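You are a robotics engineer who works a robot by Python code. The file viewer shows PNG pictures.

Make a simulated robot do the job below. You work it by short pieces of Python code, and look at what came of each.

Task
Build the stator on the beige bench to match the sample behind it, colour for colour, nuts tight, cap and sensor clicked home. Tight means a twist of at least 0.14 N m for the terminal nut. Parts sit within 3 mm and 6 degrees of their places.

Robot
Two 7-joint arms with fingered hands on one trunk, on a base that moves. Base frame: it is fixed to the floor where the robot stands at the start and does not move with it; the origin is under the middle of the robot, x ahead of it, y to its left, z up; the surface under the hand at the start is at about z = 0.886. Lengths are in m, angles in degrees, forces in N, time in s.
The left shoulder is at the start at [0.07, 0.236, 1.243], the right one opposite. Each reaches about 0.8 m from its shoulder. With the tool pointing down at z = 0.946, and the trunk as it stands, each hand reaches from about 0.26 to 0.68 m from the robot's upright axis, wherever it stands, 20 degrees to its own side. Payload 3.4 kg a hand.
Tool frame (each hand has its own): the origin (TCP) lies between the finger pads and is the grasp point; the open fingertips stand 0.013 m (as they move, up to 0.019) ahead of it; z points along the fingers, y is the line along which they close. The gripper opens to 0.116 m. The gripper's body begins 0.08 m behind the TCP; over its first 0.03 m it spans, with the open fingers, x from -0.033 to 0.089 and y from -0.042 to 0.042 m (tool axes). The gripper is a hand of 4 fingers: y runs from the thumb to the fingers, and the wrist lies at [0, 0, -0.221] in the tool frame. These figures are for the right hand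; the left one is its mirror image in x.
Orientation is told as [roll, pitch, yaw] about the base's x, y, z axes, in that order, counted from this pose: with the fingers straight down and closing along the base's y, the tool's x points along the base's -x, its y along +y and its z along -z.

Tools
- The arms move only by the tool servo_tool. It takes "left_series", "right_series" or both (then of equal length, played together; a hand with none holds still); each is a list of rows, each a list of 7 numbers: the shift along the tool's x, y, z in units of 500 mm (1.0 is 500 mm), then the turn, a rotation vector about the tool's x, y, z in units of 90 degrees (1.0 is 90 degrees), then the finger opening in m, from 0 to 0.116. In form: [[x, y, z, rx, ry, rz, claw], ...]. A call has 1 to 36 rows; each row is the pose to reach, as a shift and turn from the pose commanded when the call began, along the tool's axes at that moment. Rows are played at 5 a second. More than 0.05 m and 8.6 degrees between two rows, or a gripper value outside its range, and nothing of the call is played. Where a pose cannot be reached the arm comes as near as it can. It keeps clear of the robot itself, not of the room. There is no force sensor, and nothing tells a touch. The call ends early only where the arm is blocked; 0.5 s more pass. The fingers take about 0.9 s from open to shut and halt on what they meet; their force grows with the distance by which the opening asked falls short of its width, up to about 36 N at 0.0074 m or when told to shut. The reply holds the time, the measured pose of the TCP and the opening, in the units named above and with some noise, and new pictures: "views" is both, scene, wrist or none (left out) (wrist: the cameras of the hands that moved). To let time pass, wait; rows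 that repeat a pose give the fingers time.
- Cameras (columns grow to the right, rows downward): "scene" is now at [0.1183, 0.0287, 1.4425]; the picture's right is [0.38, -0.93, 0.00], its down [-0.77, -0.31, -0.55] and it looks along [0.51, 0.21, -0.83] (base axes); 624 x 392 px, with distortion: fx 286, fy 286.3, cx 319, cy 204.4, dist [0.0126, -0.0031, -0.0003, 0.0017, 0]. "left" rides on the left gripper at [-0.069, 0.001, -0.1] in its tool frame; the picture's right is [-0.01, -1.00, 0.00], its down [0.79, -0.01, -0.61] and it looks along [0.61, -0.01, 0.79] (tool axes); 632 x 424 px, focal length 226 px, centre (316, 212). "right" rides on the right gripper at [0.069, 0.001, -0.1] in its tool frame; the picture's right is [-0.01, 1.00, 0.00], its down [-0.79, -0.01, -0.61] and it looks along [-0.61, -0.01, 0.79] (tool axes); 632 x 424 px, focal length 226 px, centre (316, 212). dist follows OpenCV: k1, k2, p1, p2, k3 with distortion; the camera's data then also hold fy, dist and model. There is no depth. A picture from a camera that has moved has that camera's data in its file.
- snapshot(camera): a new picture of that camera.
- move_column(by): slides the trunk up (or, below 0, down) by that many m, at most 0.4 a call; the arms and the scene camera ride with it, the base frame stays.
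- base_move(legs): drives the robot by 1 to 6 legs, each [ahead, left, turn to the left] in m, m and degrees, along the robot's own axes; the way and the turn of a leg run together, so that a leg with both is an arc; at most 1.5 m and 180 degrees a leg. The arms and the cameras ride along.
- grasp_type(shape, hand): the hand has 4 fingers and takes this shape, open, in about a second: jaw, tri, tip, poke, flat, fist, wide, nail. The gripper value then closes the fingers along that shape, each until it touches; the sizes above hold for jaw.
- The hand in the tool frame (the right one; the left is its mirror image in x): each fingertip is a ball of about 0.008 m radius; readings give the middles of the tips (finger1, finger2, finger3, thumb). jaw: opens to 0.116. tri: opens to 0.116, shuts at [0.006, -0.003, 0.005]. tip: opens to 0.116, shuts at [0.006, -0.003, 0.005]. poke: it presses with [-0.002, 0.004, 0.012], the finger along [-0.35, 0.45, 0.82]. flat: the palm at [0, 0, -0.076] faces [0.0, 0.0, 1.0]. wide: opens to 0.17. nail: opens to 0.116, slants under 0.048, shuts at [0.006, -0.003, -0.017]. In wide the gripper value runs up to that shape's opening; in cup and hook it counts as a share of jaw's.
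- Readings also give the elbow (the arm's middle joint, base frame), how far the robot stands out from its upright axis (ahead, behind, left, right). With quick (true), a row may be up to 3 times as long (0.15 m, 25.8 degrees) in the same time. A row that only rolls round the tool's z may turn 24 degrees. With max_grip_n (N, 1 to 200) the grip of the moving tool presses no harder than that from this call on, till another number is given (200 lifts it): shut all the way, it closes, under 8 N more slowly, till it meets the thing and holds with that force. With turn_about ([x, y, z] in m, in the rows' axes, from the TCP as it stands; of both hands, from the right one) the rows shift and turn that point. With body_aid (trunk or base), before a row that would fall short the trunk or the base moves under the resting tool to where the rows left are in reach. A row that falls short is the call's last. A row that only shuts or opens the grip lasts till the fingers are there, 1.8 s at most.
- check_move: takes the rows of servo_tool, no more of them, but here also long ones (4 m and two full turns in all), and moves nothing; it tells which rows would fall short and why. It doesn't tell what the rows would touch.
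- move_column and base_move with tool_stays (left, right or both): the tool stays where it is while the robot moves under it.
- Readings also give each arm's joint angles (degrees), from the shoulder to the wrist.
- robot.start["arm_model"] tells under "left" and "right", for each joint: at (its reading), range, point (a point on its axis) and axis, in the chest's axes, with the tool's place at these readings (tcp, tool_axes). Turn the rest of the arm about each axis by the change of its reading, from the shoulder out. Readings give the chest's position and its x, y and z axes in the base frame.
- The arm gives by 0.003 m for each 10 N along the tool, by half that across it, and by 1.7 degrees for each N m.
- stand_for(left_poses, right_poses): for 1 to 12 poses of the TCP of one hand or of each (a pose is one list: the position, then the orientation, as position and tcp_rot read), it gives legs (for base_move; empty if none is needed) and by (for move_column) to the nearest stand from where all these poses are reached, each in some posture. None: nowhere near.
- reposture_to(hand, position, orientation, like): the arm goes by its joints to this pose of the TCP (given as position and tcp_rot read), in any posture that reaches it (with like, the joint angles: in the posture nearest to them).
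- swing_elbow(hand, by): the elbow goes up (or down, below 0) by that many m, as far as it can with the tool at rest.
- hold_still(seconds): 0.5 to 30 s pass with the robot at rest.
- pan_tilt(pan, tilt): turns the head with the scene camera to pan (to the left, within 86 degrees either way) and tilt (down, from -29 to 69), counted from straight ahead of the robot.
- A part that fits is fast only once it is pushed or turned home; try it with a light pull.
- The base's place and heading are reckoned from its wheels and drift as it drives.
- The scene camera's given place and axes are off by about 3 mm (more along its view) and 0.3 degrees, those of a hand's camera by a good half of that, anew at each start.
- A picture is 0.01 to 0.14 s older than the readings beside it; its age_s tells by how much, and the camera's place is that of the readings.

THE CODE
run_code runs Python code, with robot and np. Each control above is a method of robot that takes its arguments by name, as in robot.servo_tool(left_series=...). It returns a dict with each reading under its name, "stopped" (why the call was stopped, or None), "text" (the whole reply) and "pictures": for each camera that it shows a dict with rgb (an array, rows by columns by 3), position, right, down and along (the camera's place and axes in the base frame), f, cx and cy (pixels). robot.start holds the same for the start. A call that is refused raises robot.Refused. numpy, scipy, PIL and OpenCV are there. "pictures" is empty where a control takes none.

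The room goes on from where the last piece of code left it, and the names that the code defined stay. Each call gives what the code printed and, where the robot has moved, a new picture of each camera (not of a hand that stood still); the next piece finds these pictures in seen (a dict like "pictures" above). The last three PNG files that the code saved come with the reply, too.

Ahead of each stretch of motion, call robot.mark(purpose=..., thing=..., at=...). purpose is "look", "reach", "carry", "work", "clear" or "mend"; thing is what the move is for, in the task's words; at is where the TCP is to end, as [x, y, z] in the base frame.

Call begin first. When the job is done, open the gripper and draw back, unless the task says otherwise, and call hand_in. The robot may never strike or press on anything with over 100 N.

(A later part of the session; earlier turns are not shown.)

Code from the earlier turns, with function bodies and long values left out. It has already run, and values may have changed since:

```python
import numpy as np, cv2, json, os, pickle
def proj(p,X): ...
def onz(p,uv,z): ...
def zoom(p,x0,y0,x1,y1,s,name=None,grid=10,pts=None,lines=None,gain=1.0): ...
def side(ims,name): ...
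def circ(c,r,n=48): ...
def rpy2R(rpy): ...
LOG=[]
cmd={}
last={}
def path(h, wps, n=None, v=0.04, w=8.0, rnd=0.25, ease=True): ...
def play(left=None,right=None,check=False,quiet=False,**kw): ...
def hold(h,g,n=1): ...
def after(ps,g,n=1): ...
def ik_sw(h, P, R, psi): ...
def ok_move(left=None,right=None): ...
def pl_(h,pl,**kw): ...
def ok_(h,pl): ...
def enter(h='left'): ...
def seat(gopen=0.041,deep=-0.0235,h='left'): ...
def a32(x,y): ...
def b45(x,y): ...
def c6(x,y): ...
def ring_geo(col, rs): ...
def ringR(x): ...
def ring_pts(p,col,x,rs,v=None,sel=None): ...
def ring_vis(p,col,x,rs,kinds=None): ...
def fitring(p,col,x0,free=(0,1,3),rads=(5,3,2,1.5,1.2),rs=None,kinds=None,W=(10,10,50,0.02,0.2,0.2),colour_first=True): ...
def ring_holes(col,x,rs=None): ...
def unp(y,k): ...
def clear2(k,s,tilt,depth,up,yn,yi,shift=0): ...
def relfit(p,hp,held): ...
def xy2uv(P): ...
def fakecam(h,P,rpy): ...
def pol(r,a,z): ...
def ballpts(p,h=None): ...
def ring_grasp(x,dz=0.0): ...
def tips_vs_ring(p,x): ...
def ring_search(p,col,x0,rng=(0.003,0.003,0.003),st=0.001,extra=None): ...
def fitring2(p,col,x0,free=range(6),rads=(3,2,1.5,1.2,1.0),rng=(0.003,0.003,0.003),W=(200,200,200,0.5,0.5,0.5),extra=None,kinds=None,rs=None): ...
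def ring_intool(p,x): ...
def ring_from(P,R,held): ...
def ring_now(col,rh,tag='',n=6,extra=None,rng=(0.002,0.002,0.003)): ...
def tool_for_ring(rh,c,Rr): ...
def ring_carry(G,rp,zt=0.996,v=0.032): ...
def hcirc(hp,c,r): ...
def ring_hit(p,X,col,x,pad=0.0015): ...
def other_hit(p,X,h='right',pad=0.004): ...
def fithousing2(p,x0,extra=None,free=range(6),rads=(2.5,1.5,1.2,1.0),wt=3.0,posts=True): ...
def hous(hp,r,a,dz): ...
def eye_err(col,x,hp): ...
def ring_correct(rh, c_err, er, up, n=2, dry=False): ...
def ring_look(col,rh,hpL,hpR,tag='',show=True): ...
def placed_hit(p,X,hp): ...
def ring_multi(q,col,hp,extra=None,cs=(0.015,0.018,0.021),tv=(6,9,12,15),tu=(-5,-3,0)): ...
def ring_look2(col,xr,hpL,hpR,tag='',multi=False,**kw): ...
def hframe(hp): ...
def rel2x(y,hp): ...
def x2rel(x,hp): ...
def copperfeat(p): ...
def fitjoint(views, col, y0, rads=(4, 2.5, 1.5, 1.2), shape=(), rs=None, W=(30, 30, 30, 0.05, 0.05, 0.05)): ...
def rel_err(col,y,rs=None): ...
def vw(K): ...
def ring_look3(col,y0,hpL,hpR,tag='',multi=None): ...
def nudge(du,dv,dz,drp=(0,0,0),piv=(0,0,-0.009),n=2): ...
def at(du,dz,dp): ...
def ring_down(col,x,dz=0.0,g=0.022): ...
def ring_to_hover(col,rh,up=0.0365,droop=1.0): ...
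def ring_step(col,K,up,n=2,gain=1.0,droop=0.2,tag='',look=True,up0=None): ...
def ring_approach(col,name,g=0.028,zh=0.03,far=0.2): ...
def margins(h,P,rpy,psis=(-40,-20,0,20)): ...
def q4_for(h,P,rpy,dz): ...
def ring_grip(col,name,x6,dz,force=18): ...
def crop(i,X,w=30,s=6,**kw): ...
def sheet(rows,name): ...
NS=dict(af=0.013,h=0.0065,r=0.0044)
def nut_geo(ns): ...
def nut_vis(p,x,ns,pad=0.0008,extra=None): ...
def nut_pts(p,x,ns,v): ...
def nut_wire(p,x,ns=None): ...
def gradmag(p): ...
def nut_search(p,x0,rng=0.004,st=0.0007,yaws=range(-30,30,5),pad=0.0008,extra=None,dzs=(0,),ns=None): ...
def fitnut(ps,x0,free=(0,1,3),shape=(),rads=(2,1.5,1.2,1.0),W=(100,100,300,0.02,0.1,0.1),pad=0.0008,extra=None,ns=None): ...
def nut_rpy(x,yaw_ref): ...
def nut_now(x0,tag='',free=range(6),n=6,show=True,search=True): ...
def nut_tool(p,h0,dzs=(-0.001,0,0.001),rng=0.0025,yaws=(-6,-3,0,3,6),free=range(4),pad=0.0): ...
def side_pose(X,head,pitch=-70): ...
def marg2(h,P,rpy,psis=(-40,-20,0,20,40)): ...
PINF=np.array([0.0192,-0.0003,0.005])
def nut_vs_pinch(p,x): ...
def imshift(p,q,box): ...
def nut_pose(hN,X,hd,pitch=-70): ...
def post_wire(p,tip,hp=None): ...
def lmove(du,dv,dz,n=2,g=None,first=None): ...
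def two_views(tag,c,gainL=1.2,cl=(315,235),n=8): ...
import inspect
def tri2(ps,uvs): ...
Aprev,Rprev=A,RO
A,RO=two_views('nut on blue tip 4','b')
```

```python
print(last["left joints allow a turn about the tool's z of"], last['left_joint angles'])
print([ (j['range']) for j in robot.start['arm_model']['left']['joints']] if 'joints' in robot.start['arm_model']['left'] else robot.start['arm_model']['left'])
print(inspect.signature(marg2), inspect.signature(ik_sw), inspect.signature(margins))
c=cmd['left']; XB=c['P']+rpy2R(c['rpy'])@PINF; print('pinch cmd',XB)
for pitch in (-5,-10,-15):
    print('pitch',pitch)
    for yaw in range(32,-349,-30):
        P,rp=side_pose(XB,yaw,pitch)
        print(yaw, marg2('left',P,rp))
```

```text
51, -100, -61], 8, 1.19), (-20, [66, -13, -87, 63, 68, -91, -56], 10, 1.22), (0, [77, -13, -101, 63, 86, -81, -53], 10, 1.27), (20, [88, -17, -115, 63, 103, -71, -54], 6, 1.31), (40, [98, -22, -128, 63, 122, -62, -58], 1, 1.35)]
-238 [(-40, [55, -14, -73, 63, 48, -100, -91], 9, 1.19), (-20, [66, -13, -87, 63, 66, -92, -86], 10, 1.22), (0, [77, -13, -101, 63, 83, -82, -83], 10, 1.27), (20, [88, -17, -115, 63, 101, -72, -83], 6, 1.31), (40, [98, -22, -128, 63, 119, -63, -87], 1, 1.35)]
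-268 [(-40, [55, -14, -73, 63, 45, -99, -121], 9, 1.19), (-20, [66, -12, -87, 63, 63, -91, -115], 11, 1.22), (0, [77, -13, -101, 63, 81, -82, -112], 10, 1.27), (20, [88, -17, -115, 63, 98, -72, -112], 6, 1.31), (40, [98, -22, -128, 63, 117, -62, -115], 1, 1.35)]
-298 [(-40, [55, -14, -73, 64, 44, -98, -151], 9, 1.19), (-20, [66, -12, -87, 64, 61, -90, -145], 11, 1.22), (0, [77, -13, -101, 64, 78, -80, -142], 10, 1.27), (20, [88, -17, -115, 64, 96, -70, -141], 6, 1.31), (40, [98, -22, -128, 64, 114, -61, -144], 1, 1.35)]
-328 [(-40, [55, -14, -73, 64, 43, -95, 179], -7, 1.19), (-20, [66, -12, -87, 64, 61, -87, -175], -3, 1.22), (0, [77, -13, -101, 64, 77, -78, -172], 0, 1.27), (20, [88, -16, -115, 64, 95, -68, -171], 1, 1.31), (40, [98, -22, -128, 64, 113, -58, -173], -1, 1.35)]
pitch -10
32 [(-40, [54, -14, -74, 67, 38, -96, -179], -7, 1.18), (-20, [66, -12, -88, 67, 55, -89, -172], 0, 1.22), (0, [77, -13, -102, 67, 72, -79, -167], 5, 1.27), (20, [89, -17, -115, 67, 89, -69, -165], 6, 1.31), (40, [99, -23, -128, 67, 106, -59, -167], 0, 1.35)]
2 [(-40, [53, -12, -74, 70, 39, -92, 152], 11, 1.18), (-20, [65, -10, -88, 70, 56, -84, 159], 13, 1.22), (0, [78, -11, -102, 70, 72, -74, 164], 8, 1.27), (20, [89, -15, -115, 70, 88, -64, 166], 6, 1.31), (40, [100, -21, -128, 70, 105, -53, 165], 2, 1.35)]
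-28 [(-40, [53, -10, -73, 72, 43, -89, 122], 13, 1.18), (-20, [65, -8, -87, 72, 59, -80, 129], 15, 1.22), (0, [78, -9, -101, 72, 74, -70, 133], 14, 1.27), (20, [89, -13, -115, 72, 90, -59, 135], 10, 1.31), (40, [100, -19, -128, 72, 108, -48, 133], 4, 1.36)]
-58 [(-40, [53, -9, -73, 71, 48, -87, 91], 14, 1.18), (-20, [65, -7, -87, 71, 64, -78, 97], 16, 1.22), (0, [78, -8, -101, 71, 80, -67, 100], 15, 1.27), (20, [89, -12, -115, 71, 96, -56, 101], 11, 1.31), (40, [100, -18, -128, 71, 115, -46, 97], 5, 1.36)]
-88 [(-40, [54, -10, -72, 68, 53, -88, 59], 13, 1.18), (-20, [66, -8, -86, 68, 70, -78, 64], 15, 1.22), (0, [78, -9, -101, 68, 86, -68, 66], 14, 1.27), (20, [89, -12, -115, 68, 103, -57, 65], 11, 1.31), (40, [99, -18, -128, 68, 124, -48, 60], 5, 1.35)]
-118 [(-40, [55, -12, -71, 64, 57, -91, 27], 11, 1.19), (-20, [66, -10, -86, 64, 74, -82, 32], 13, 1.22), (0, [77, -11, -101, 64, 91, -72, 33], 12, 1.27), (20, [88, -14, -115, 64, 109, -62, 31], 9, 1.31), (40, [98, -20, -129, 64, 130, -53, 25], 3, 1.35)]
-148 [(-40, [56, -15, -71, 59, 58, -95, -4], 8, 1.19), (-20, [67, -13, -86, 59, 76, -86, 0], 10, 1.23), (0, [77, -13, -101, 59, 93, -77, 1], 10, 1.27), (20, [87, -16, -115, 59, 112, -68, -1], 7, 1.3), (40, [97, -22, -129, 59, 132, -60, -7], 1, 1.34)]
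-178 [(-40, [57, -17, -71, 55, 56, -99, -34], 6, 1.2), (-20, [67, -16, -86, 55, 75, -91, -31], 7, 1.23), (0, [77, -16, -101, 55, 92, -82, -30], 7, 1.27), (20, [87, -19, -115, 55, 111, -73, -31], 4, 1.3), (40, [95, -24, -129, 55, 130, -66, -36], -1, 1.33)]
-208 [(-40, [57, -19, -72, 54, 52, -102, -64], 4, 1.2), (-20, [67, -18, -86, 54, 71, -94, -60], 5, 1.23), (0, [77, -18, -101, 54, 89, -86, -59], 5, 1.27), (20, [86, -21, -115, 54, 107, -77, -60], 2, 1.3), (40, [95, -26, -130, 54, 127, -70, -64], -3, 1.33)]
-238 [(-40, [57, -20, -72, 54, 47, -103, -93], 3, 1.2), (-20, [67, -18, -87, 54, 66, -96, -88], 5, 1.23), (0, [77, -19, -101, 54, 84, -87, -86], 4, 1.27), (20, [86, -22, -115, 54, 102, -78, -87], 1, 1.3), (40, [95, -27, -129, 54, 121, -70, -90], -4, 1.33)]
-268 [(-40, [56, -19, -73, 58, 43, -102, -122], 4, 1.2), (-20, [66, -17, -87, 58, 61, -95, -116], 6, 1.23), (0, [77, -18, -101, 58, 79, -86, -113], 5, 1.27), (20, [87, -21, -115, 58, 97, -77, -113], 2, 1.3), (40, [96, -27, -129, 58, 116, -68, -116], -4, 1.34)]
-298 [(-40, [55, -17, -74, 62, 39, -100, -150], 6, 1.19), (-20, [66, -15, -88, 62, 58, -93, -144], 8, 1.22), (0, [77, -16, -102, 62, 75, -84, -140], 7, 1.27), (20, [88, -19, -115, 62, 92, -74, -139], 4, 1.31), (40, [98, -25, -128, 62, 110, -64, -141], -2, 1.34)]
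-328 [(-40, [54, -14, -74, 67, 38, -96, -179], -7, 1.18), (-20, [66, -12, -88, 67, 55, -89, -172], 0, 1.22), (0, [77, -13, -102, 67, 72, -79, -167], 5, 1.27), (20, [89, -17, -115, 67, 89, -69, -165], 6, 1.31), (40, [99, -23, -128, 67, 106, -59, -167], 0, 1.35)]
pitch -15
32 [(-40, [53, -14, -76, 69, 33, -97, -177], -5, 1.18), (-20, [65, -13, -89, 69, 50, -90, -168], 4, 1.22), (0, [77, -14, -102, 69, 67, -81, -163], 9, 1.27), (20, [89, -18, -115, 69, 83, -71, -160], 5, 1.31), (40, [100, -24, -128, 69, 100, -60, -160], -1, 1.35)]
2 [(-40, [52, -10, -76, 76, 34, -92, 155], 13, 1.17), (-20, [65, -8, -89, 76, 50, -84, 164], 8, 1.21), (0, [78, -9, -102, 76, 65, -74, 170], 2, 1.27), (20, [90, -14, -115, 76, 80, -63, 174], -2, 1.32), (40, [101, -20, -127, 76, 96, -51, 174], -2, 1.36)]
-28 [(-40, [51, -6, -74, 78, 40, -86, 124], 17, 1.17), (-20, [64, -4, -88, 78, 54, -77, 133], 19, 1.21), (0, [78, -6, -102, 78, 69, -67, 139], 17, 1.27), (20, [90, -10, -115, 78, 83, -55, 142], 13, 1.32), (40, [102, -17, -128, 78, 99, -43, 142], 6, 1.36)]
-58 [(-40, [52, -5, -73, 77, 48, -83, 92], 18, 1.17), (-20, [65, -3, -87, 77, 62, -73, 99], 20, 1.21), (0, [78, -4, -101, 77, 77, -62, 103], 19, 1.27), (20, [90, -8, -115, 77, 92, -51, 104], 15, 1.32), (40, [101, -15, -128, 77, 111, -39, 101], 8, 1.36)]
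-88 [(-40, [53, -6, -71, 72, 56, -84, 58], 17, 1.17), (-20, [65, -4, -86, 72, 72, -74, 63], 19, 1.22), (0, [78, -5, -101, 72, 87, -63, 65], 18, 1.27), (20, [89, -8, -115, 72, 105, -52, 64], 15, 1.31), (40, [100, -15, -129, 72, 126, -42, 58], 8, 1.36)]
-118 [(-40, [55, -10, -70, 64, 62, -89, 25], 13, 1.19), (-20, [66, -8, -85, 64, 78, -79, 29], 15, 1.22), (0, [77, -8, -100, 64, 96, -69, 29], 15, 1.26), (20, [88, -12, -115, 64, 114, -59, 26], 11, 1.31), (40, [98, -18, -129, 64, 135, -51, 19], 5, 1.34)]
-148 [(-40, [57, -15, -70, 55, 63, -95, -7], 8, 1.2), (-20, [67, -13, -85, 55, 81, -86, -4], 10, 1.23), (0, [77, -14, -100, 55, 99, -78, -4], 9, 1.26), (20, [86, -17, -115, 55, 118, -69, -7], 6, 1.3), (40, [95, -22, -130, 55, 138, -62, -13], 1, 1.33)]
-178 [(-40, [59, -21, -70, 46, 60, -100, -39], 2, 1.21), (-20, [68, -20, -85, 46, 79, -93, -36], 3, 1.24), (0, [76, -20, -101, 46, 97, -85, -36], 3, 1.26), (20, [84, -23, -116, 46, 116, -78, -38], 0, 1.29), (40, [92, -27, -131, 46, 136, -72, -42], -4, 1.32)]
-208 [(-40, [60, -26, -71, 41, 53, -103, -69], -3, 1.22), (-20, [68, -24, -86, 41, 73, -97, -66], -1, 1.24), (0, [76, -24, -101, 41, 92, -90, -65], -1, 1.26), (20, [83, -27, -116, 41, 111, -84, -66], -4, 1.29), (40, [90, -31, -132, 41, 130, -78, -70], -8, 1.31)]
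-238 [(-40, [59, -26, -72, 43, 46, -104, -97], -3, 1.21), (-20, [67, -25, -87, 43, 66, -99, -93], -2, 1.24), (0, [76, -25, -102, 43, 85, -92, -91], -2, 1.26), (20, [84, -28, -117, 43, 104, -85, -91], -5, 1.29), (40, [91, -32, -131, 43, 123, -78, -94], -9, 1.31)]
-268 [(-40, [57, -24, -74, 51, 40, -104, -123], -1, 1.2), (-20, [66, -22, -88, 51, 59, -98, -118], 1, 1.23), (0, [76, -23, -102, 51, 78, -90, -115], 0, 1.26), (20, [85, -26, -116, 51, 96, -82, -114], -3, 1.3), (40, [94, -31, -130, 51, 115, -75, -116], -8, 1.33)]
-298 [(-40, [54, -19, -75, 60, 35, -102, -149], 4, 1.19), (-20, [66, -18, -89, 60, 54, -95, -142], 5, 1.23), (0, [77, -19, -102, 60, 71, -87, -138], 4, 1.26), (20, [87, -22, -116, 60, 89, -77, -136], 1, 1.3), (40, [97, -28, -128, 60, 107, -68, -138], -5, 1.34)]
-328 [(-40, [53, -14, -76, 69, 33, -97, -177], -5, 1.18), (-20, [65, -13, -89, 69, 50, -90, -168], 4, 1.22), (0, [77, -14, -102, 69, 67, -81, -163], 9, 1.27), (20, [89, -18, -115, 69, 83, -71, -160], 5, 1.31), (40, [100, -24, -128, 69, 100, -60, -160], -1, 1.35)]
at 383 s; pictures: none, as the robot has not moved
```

```python
pl=path('left',[dict(dP=[0,0,0.001],n=2)],ease=False); print(type(pl), pl[0])
import glob
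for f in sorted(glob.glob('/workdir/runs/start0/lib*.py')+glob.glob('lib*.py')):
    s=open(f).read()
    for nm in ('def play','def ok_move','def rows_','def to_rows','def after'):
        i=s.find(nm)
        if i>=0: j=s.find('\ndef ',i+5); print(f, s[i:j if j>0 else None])
```

```text
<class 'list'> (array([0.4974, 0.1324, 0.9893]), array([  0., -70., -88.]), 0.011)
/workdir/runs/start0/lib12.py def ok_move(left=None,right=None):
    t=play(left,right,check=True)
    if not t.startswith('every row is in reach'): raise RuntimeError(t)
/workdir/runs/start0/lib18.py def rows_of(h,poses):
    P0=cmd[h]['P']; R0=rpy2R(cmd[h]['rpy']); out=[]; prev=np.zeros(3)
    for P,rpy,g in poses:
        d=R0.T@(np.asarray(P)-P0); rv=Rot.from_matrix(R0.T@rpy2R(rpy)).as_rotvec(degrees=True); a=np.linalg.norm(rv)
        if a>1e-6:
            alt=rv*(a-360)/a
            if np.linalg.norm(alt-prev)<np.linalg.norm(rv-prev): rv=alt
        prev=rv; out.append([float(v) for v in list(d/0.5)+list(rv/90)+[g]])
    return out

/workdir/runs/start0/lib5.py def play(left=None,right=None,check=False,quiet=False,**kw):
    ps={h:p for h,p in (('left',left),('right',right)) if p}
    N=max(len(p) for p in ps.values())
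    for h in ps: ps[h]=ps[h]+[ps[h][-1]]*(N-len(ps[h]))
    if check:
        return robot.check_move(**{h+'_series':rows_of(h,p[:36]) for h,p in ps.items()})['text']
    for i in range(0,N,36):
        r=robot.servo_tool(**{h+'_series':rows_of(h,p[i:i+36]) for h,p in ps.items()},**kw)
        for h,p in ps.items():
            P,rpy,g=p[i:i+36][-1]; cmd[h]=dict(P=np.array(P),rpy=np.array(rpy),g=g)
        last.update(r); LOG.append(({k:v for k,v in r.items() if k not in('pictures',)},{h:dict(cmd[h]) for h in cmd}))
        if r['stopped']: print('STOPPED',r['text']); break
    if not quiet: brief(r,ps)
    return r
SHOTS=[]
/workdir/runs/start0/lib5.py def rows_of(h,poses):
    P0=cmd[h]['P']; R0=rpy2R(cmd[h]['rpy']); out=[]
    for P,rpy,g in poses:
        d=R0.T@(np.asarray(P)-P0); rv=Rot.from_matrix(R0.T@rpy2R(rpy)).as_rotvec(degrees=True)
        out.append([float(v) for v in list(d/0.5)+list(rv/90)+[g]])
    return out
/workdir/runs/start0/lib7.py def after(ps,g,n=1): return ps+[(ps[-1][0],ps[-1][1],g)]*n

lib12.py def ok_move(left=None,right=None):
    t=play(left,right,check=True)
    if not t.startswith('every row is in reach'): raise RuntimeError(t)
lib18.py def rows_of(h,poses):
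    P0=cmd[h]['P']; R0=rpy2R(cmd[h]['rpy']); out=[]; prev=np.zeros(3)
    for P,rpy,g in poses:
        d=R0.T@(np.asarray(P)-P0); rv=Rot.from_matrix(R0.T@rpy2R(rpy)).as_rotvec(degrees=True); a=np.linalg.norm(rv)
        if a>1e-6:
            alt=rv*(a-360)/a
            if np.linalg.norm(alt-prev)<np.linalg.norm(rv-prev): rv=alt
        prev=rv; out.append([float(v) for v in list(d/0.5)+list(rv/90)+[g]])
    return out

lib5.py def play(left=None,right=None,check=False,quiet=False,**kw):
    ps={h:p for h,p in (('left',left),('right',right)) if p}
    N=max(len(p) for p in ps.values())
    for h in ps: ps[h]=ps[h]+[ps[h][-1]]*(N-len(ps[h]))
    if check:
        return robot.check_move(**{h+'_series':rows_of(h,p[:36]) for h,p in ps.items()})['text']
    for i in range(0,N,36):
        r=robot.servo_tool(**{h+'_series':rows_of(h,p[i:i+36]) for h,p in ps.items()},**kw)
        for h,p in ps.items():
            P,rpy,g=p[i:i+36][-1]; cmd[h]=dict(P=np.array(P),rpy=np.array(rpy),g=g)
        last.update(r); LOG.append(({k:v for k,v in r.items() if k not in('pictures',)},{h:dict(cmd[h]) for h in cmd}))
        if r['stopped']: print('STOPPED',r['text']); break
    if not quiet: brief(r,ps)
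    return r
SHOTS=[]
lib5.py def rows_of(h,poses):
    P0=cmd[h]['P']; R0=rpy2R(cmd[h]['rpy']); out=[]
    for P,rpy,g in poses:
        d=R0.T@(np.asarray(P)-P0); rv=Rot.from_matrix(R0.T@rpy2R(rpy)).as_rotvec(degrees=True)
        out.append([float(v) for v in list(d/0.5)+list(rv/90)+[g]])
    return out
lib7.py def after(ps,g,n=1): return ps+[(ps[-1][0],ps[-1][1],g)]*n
at 383 s; pictures: none, as the robot has not moved
```

```python
def orbit(X0,X1,y0,y1,p0,p1,g0,g1,n,off=None,smooth=False):
    off=PINF if off is None else off; out=[]
    for k in range(1,n+1):
        t=k/n
        if smooth: t=0.5*t+0.5*(3*t*t-2*t**3)
        rp=np.array([0,p0+(p1-p0)*t,y0+(y1-y0)*t]); X=np.asarray(X0)+(np.asarray(X1)-X0)*t
        out.append((X-rpy2R(rp)@off,rp,float(g0+(g1-g0)*t)))
    return out
robot.mark(purpose='reach',thing='terminal nut',at=list(np.round(side_pose(XB,-28,-7)[0],4)))
XBu=XB+[0,0,0.008]
pl=hold('left',0.028,2)+orbit(XB,XBu,-88,-28,-70,-7,0.028,0.028,14,smooth=True)
ok_move(pl); r=play(pl)
A,RO=two_views('upright over blue nut','b',cl=(315,230))
```

```text
left t 387.0 pos [0.5134, 0.1265, 0.9856] rot [-0.2, -7.1, -27.9] gap 0.0277 | cmd [0.5134 0.1258 0.9843] [  0.  -7. -28.] q [76.9, -10.5, -99.3, 68.4, 75.6, -73.5, 130.7] chestz 1.3321
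at 387 s; pictures: scene, left, a.png
```

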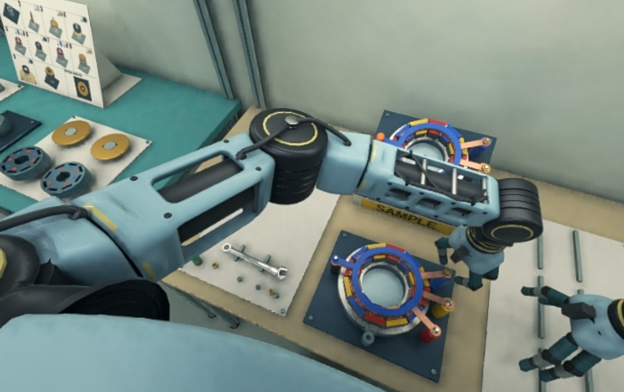

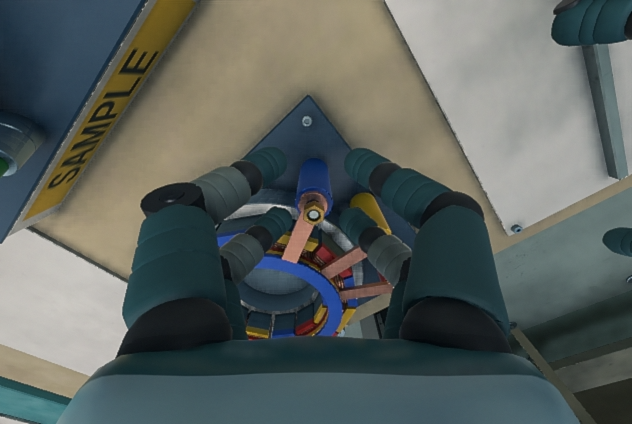

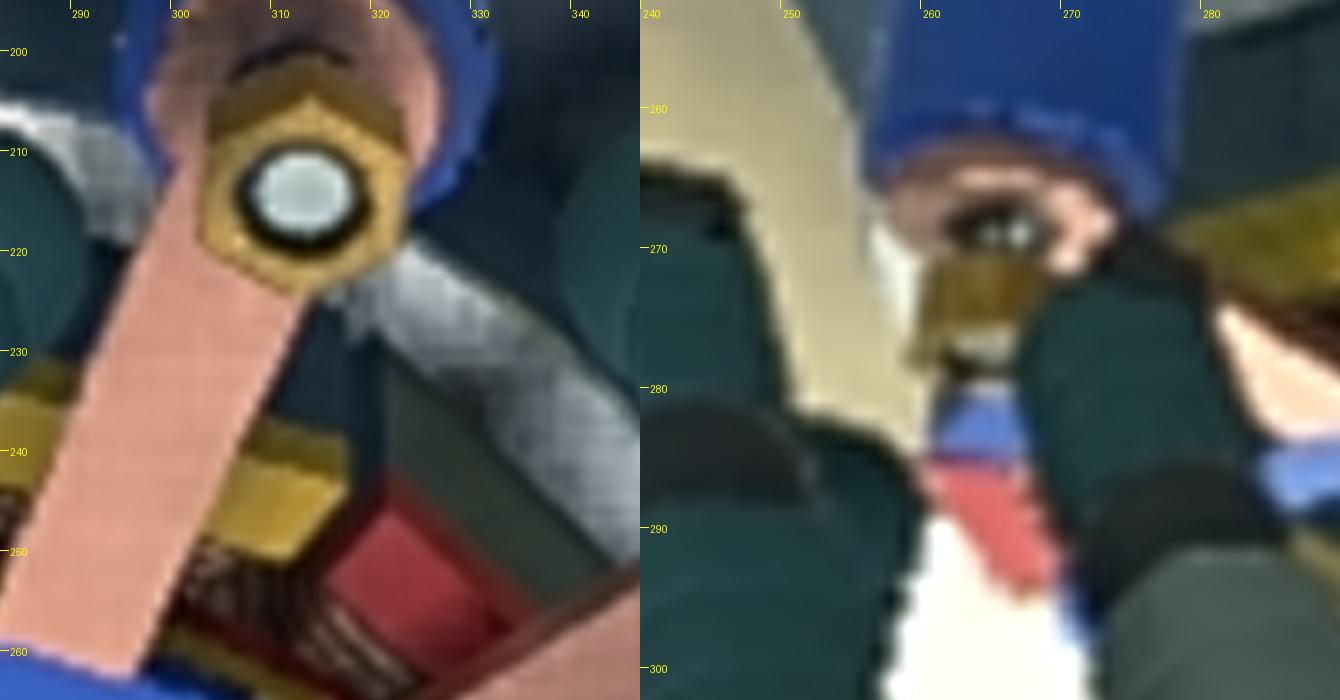

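```python
print(A['position'], cmd['left']['P']+rpy2R(cmd['left']['rpy'])@np.array([-0.069,0.001,-0.1]))
for z in (0.966,0.968,0.970):
    X=np.ravel(onz(A,(313.2,214.3),z)); d=rpy2R([0,0,-28]).T@(X-XBu); print(z,X,'tool-ish offset mm',d*1000)
print('pinch px',proj(A,XBu))
print(NS)
ims=[]
for z in (0.968,):
    X=np.ravel(onz(A,(313.2,214.3),z))
    hexp=np.array([X+0.0075*np.array([np.cos(a),np.sin(a),0]) for a in np.radians(-28+np.arange(7)*60)])
    ims.append(zoom(A,283,190,347,240,16,grid=10,gain=1.2,lines=[proj(A,hexp),proj(A,hexp-[0,0,0.0065]),proj(A,circ(X,0.00445))]+post_wire(A,X)))
side(ims,'a.png')
```

```text
[0.5623 0.1    1.0921] [0.5636 0.1003 1.092 ]
0.966 [0.4952 0.1367 0.966 ] tool-ish offset mm [ 2.7942  1.3382 11.    ]
0.968 [0.4962 0.1362 0.968 ] tool-ish offset mm [1.5811 1.3233 9.    ]
0.97 [0.4973 0.1356 0.97  ] tool-ish offset mm [0.368  1.3084 7.    ]
pinch px [[315.2553 219.7868]]
{'af': 0.013, 'h': 0.0065, 'r': 0.0044}
at 387 s; pictures: a.png
```

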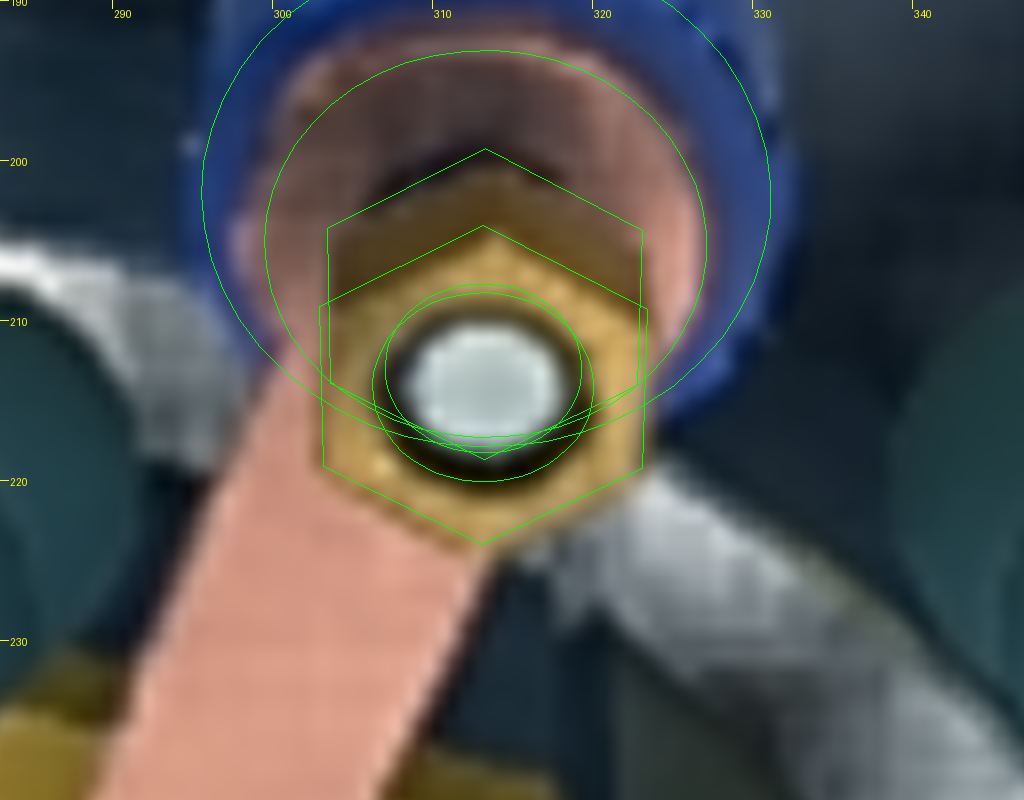

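```python
XB=np.array([0.4962,0.1362,0.9672])
pl=orbit(XBu,XB,-28,-30,-7,-7,0.028,0.020,3)
ok_move(pl); r=play(pl)
A,RO=two_views('around blue nut','b',cl=(315,220))
print(proj(A,XB))
```

```text
left t 388.4 pos [0.5126, 0.1292, 0.9752] rot [-0.1, -6.9, -29.9] gap 0.0209 | cmd [0.5123 0.1272 0.9745] [  0.  -7. -30.] q [75.9, -10.3, -99.9, 68.0, 75.2, -72.6, 128.4] chestz 1.3321  
[[315.2553 219.7868]]
at 388 s; pictures: scene, left, a.png
```

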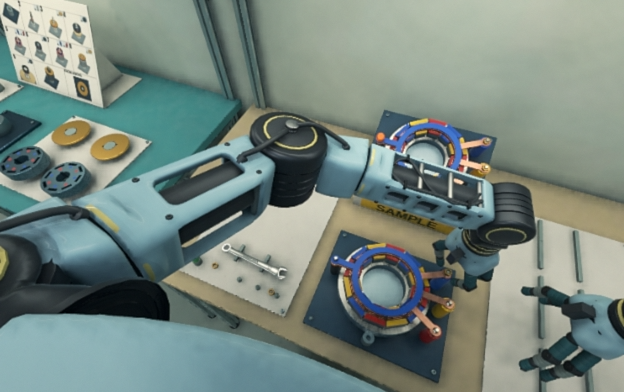

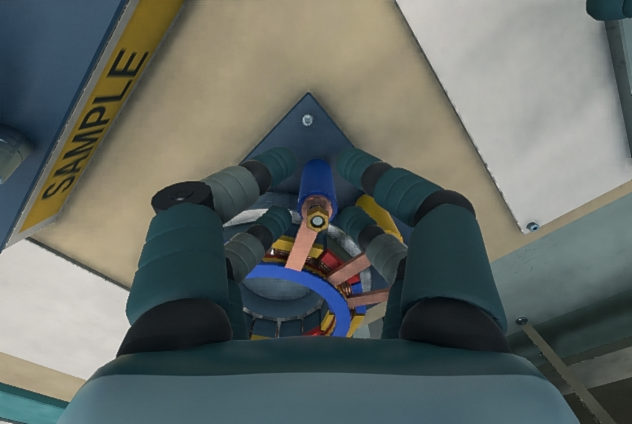

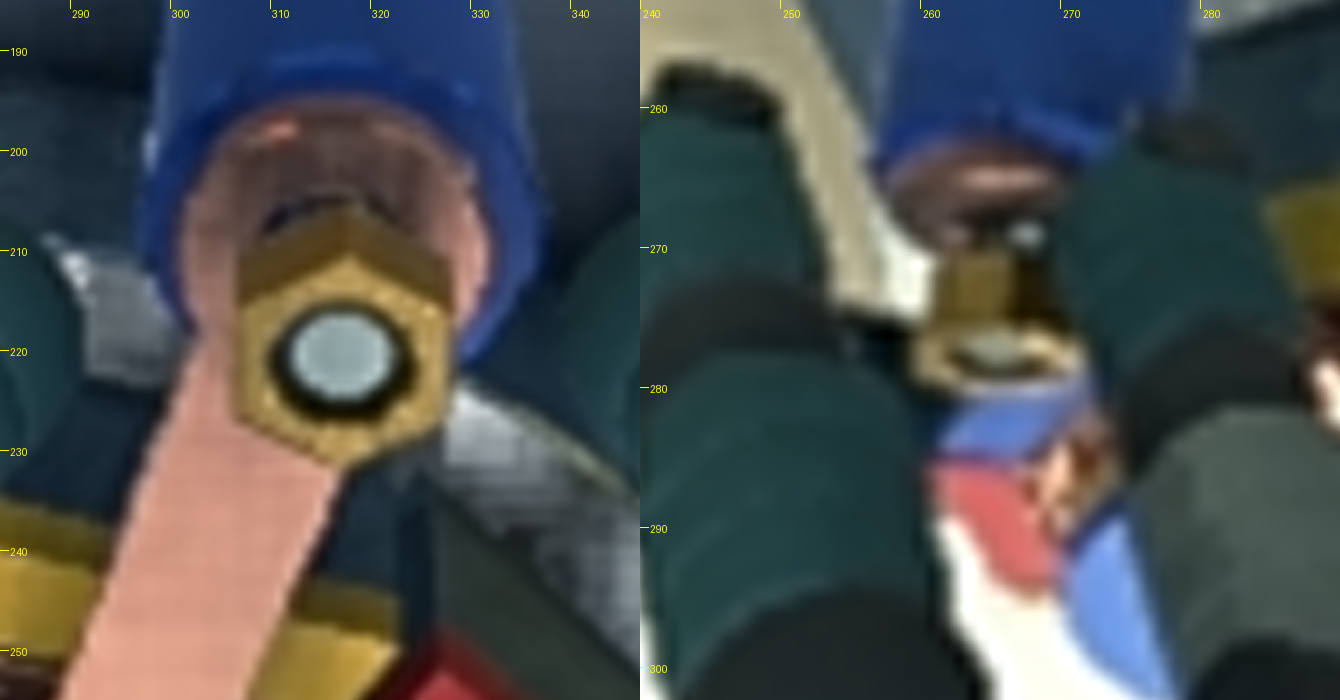

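```python
def tips_tool(r,h='left'):
    R=rpy2R(r[h+'_tcp_rot']); P=np.array(r[h+'_position']); t=r[h+'_fingertips']
    if isinstance(t,dict): return {k:np.round(R.T@(np.array(v)-P)*1000,1) for k,v in t.items()}
    return np.round((np.array(t)-P)@R*1000,1)
print(last['left_fingertips'])
for L,c in LOG[-4:]: print(L['clock'],L['left_finger_gap'],tips_tool(L))
print(last['text'][:1500])
```

```text
[[-0.0188, 0.0179, 0.0048], [0.0184, 0.0211, 0.0051], [0.0192, -0.0209, 0.005], [-0.0183, -0.0181, 0.0032]]
381.9 0.0115 [[ 893.5 -516.9  436.1]
 [ 893.7 -478.6  437.4]
 [ 884.7 -479.2  463.6]
 [ 885.4 -516.4  461.2]]
382.8 0.0114 [[ 889.3 -516.4  437.4]
 [ 889.4 -478.1  438.7]
 [ 879.2 -478.5  463.9]
 [ 881.  -515.9  462.4]]
387.0 0.0277 [[ 539.8 -338.5  922.8]
 [ 506.7 -320.1  926.2]
 [ 485.8 -359.8  929.1]
 [ 518.5 -376.   925.4]]
388.4 0.0209 [[ 518.8 -359.8  915.3]
 [ 488.4 -338.5  918.7]
 [ 466.9 -374.5  921.4]
 [ 500.8 -390.7  919.2]]
clock: 388.4
left_position: [0.5126, 0.1292, 0.9752]
left_tcp_rot: [-0.1, -6.9, -29.9]
left_finger_gap: 0.0209
left_shape: tip
left_fingertips: [[-0.0188, 0.0179, 0.0048], [0.0184, 0.0211, 0.0051], [0.0192, -0.0209, 0.005], [-0.0183, -0.0181, 0.0032]]
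left_joint angles: [75.9, -10.3, -99.9, 68.0, 75.2, -72.6, 128.4]
left_elbow: [0.3465, 0.4041, 1.2642]
right_position: [0.474, -0.0272, 0.9859]
right_tcp_rot: [0.1, -14.9, 102.8]
right_finger_gap: 0.1159
right_shape: tip
right_fingertips: [[0.0198, 0.0655, 0.005], [-0.0186, 0.065, 0.0052], [-0.0188, -0.0667, 0.0053], [0.0187, -0.0658, 0.0049]]
right_joint angles: [77.0, 85.7, -102.6, 123.3, -92.8, 60.2, 35.6]
right_elbow: [0.2946, -0.2927, 1.3138]
left joints allow a turn about the tool's z of: [300.0, -60.0]
trunk travel left (down, up): [-0.838, 0.102]
robot x, y, heading: [0.0691, 0.1792, 13.7]
stands out: [0.49, 0.263, 0.295, 0.574]
chest position: [0.0701, 0.1732, 1.3321]
chest axes: [[0.9728, 0.2317, -0.0025], [-0.2317, 0.9728, 0.0019], [0.0029, -0.0012, 1.0]]
head pan, tilt: [22.0, 56.3]
at 388 s; pictures: none, as the robot has not moved
```

```python
for L,c in LOG[-22:]: print(L['clock'],L['left_shape'],c['left']['g'],L['left_finger_gap'],(np.array(L['left_fingertips'])*1000).round(1).tolist())
```

```text
355.1 nail 0.0 0.0016 [[-19.4, 9.2, -18.7], [18.9, 5.5, -17.3], [18.3, -5.8, -16.3], [-18.1, -9.3, -17.4]]
356.9 nail 0.0 0.0 [[-18.5, 6.2, -17.5], [19.6, 6.5, -16.1], [18.8, -5.9, -15.7], [-19.2, -6.3, -18.0]]
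360.8 tip 0.023 0.0225 [[-18.3, 19.8, 4.2], [18.7, 19.2, 4.7], [19.0, -18.9, 5.4], [-17.9, -20.3, 4.9]]
362.3 tip 0.019 0.0186 [[-19.3, 18.2, 4.9], [19.0, 16.7, 4.9], [19.0, -16.4, 4.9], [-17.9, -18.4, 5.0]]
363.2 tip 0.019 0.019 [[-19.3, 18.2, 4.9], [19.0, 16.7, 4.9], [19.0, -16.4, 4.9], [-17.9, -18.4, 5.0]]
364.8 tip 0.0 0.0001 [[-19.1, 6.4, 3.9], [19.3, 9.7, 4.7], [18.3, -14.8, 5.9], [-18.5, -5.8, 4.2]]
365.9 tip 0.0 0.0001 [[-19.1, 6.4, 3.9], [19.0, 3.4, 2.9], [19.1, -6.2, 3.2], [-18.5, -5.8, 4.2]]
367.0 tip 0.023 0.0239 [[-19.1, 18.7, 4.0], [19.1, 19.1, 4.4], [18.7, -20.4, 3.3], [-18.3, -19.2, 4.0]]
368.3 tip 0.018 0.0184 [[-18.4, 17.2, 4.1], [19.0, 16.8, 3.6], [19.1, -16.9, 5.0], [-18.4, -18.0, 6.0]]
369.6 tip 0.011 0.0113 [[-18.2, 13.3, 3.9], [19.6, 14.9, 4.4], [18.5, -15.3, 5.7], [-18.2, -13.0, 4.5]]
370.4 tip 0.011 0.0114 [[-18.2, 13.3, 3.9], [18.8, 13.3, 4.6], [18.8, -13.8, 5.3], [-18.2, -13.0, 4.5]]
371.6 tip 0.011 0.0115 [[-18.2, 13.3, 3.9], [18.8, 13.3, 4.6], [19.0, -14.5, 4.1], [-18.2, -13.0, 4.5]]
373.6 tip 0.011 0.0115 [[-19.5, 13.3, 5.4], [18.8, 13.3, 4.6], [19.0, -14.5, 4.1], [-18.2, -13.0, 4.5]]
377.9 tip 0.011 0.0115 [[-19.5, 13.3, 5.4], [18.8, 13.3, 4.6], [19.0, -14.5, 4.1], [-18.2, -13.0, 4.5]]
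379.0 tip 0.011 0.0115 [[-19.5, 13.3, 5.4], [18.8, 13.3, 4.6], [19.0, -14.5, 4.1], [-18.2, -13.0, 4.5]]
379.8 tip 0.011 0.0115 [[-19.5, 13.3, 5.4], [18.8, 13.3, 4.6], [19.0, -14.5, 4.1], [-18.2, -13.0, 4.5]]
380.5 tip 0.011 0.0115 [[-19.5, 13.3, 5.4], [18.8, 13.3, 4.6], [19.0, -14.5, 4.1], [-18.2, -13.0, 4.5]]
381.2 tip 0.011 0.0115 [[-19.5, 13.3, 5.4], [18.8, 13.3, 4.6], [19.0, -14.5, 4.1], [-18.2, -13.0, 4.5]]
381.9 tip 0.011 0.0115 [[-19.5, 13.3, 5.4], [18.8, 13.3, 4.6], [19.0, -14.5, 4.1], [-18.2, -13.0, 4.5]]
382.8 tip 0.011 0.0114 [[-19.5, 13.3, 5.4], [18.8, 13.3, 4.6], [19.2, -13.9, 5.5], [-18.2, -13.0, 4.5]]
387.0 tip 0.028 0.0277 [[-19.2, 21.8, 4.3], [18.8, 22.5, 5.0], [18.8, -22.4, 4.8], [-17.8, -21.3, 4.5]]
388.4 tip 0.02 0.0209 [[-18.8, 17.9, 4.8], [18.4, 21.1, 5.1], [19.2, -20.9, 5.0], [-18.3, -18.1, 3.2]]
at 388 s; pictures: none, as the robot has not moved
```

```python
robot.mark(purpose='work',thing='terminal nut',at=list(np.round(cmd['left']['P'],4)))
XB0=XB.copy(); XB=np.array([0.4959,0.1356,0.9670])
pl=orbit(XB0,XB,-30,-30,-7,-7,0.009,0.009,1); pl=after(pl,0.009,2)
XB1=XB-[0,0,0.0006]
pl+=orbit(XB,XB1,-30,-120,-7,-7,0.009,0.009,11)
ok_move(pl); r=play(pl); print(last['left_fingertips'])
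A,RO=two_views('blue nut turned 90','b',cl=(315,220))
```

```text
left t 392.1 pos [0.4849, 0.117, 0.9746] rot [0.0, -7.0, -120.1] gap 0.0103 | cmd [0.4869 0.1195 0.9737] [   0.   -7. -120.] q [75.7, -11.5, -99.7, 64.3, 86.0, -73.9, 33.2] chestz 1.3318  
[[-0.0191, 0.0123, 0.0039], [0.0192, 0.014, 0.0044], [0.0186, -0.0129, 0.0049], [-0.0179, -0.0115, 0.0041]]
at 392 s; pictures: scene, left, a.png
```

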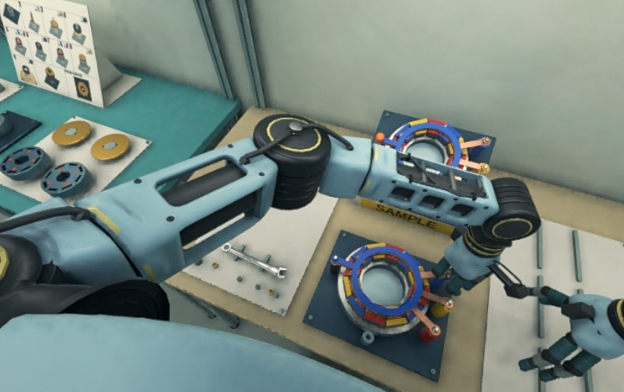

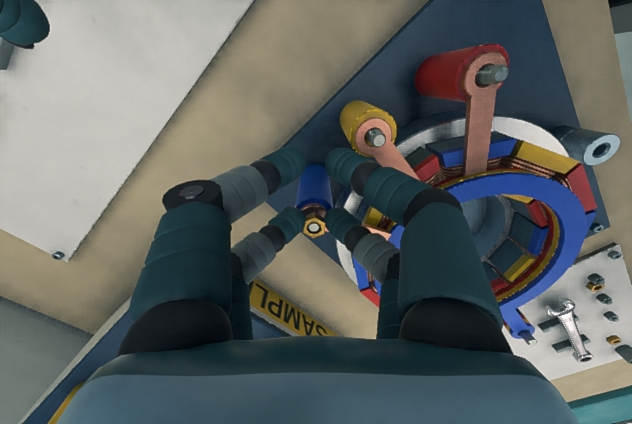

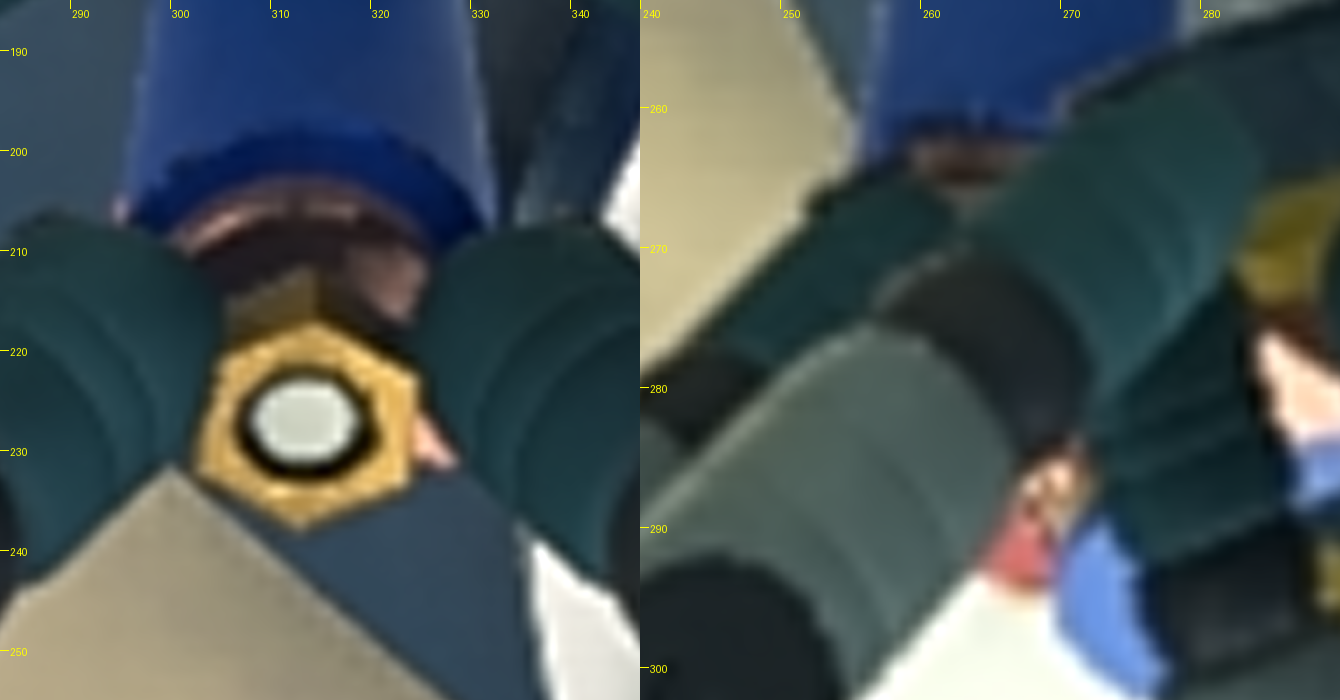

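```python
for L,c in LOG[-14:]:
    e=lambda h:(np.round((np.array(L[h+'_position'])-c[h]['P'])*1000,1)).tolist()
    print(L['clock'],'L',e('left'),'R',e('right'),L['chest position'],L['chest axes'][0],L['left_joint angles'])
r=robot.snapshot(camera='left'); print({k:r[k] for k in r if k in('clock','left_position','left_tcp_rot','left_fingertips','left_joint angles','chest position')})
```

```text
369.6 L [-0.4, 0.6, 1.1] R [1.4, -1.1, -0.3] [0.0699, 0.1761, 1.3316] [0.9728, 0.2317, -0.0022] [32.5, 50.3, -63.9, 57.3, 145.0, -77.6, -33.8]
370.4 L [-0.1, -0.2, 0.4] R [1.2, -1.4, -0.3] [0.0696, 0.1759, 1.3317] [0.9728, 0.2317, -0.0019] [32.5, 50.2, -63.9, 57.3, 145.0, -77.6, -33.7]
371.6 L [-0.1, -0.5, 0.1] R [1.2, -1.3, -0.3] [0.0696, 0.176, 1.3317] [0.9728, 0.2317, -0.0019] [32.5, 51.1, -63.6, 58.8, 145.0, -77.2, -33.0]
373.6 L [-0.5, 1.0, 0.3] R [1.4, -1.3, -0.4] [0.0697, 0.1759, 1.3317] [0.9728, 0.2317, -0.002] [33.3, 61.2, -60.5, 83.1, 144.3, -67.4, -19.0]
377.9 L [1.9, -0.6, 0.9] R [-0.7, -3.3, 0.9] [0.0687, 0.1746, 1.3307] [0.9728, 0.2317, -0.0023] [47.5, 19.4, -76.6, 78.0, 123.1, -43.6, 6.2]
379.0 L [-0.0, -0.4, 0.7] R [-0.7, -3.3, 0.9] [0.0687, 0.1746, 1.3307] [0.9728, 0.2317, -0.0022] [46.5, 19.2, -76.4, 77.3, 123.1, -43.8, 5.0]
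379.8 L [0.5, 0.2, -1.2] R [-0.7, -3.3, 0.9] [0.0687, 0.1747, 1.3307] [0.9728, 0.2317, -0.0023] [46.3, 19.0, -76.2, 76.5, 123.3, -44.1, 4.5]
380.5 L [0.4, 0.6, 0.0] R [-0.7, -3.3, 0.9] [0.0687, 0.1746, 1.3307] [0.9728, 0.2317, -0.0022] [46.1, 18.8, -76.1, 76.2, 123.3, -44.2, 4.2]
381.2 L [-0.2, 0.1, 0.1] R [-0.7, -3.3, 0.9] [0.0687, 0.1746, 1.3307] [0.9728, 0.2317, -0.0022] [46.0, 18.6, -76.1, 75.9, 123.2, -44.2, 4.0]
381.9 L [1.3, 0.1, 0.9] R [-0.7, -3.3, 0.9] [0.0686, 0.1746, 1.3307] [0.9728, 0.2317, -0.0022] [45.9, 18.2, -76.0, 75.3, 123.3, -44.5, 3.5]
382.8 L [0.8, 0.2, -0.3] R [-0.7, -3.3, 0.9] [0.0685, 0.1747, 1.3307] [0.9728, 0.2317, -0.0021] [45.5, 17.8, -75.9, 74.4, 123.4, -44.7, 3.0]
387.0 L [-0.0, 0.7, 1.3] R [-0.7, -3.4, 0.8] [0.0698, 0.173, 1.3321] [0.9728, 0.2317, -0.0023] [76.9, -10.5, -99.3, 68.4, 75.6, -73.5, 130.7]
388.4 L [0.3, 2.0, 0.7] R [-0.5, -3.3, 0.9] [0.0701, 0.1732, 1.3321] [0.9728, 0.2317, -0.0025] [75.9, -10.3, -99.9, 68.0, 75.2, -72.6, 128.4]
392.1 L [-2.0, -2.5, 0.9] R [-0.9, -3.7, 1.7] [0.0689, 0.1716, 1.3318] [0.9729, 0.2314, -0.0018] [75.7, -11.5, -99.7, 64.3, 86.0, -73.9, 33.2]
{}
at 392 s; pictures: none, as the robot has not moved
```

```python
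def pinch_meas(r=None,off=None):
    r=r or last; return np.array(r['left_position'])+rpy2R(r['left_tcp_rot'])@(PINF if off is None else off)
def cur_pinch(off=None): c=cmd['left']; return c['P']+rpy2R(c['rpy'])@(PINF if off is None else off)
X0=cur_pinch(); XB=np.array([0.4969,0.1371,0.9664])
pl=orbit(X0,XB,-120,-136,-7,-6,0.009,0.009,2)+orbit(XB,XB-[0,0,0.0002],-136,-180,-6,-5,0.009,0.009,6)
ok_move(pl); r=play(pl); print(last['left_fingertips'],pinch_meas(),last['chest position'])
A,RO=two_views('blue nut turned 150','b',cl=(315,220))
```

```text
left t 394.4 pos [0.4781, 0.1361, 0.9745] rot [-0.3, -5.1, -179.8] gap 0.01 | cmd [0.4782 0.1368 0.9729] [   0.   -5. -180.] q [77.5, -12.9, -101.7, 63.8, 87.3, -79.1, -25.5] chestz 1.3296  
[[-0.0191, 0.0123, 0.0039], [0.0198, 0.0128, 0.0046], [0.0186, -0.0129, 0.0049], [-0.0179, -0.0115, 0.0041]] [0.4968 0.1365 0.9678] [0.0695, 0.1726, 1.3296]
at 394 s; pictures: scene, left, a.png
```

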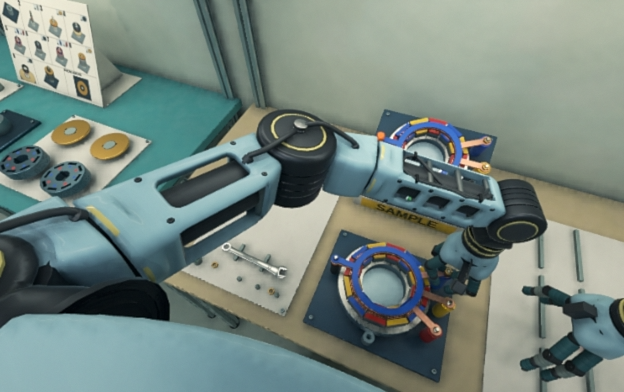

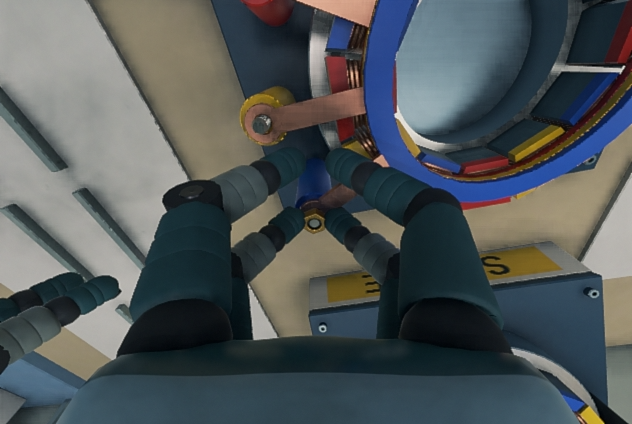

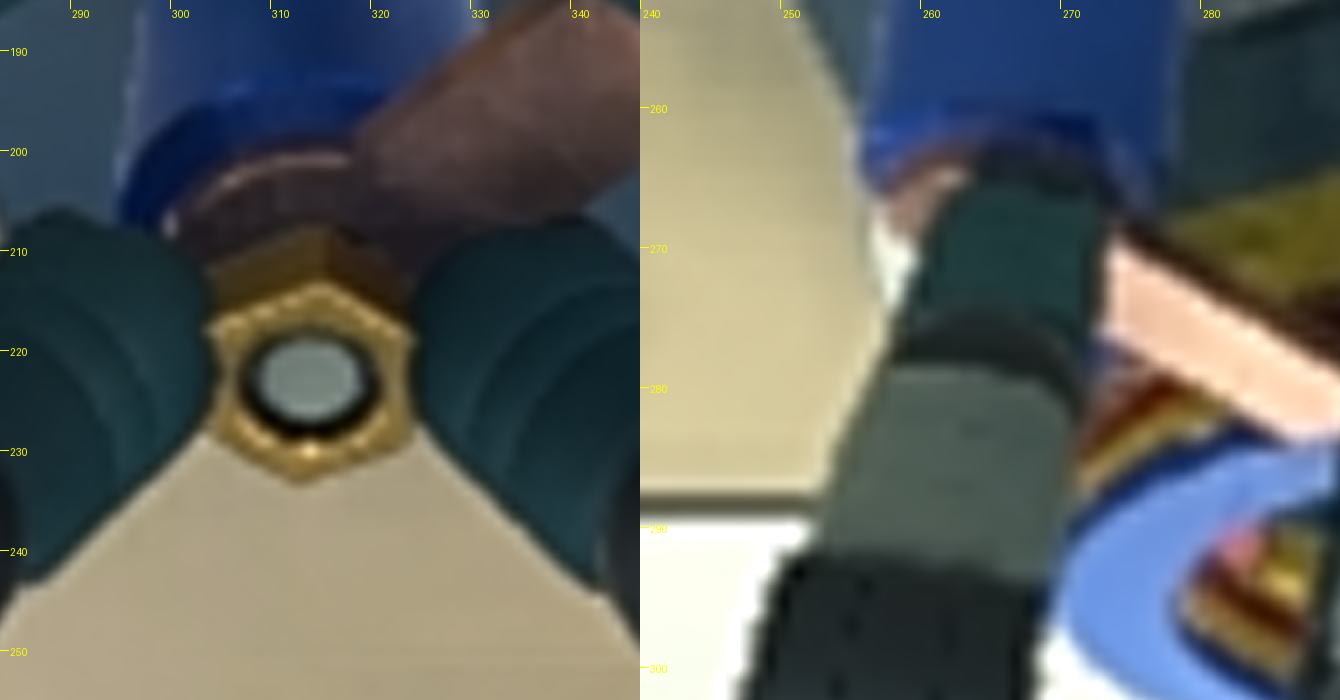

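```python
X0=cur_pinch(); XB=np.array([0.4969,0.1369,0.9658])
pl=orbit(X0,XB,-180,-312,-5,-5,0.009,0.009,16)
ok_move(pl); r=play(pl); print(last['left_fingertips'],pinch_meas(),last['chest position'])
A,RO=two_views('blue nut turned 282','b',cl=(315,220))
```

```text
left t 398.3 pos [0.5093, 0.1517, 0.9738] rot [0.3, -4.9, 48.1] gap 0.0094 | cmd [0.5092 0.151  0.9725] [   0.   -5. -312.] q [81.0, -13.6, -106.4, 63.9, 83.5, -75.6, -154.9] chestz 1.3304  
[[-0.0191, 0.0123, 0.0039], [0.019, 0.0113, 0.0038], [0.019, -0.0142, 0.0043], [-0.0179, -0.0115, 0.0041]] [0.497  0.1376 0.9672] [0.0702, 0.1722, 1.3304]
at 398 s; pictures: scene, left, a.png
```

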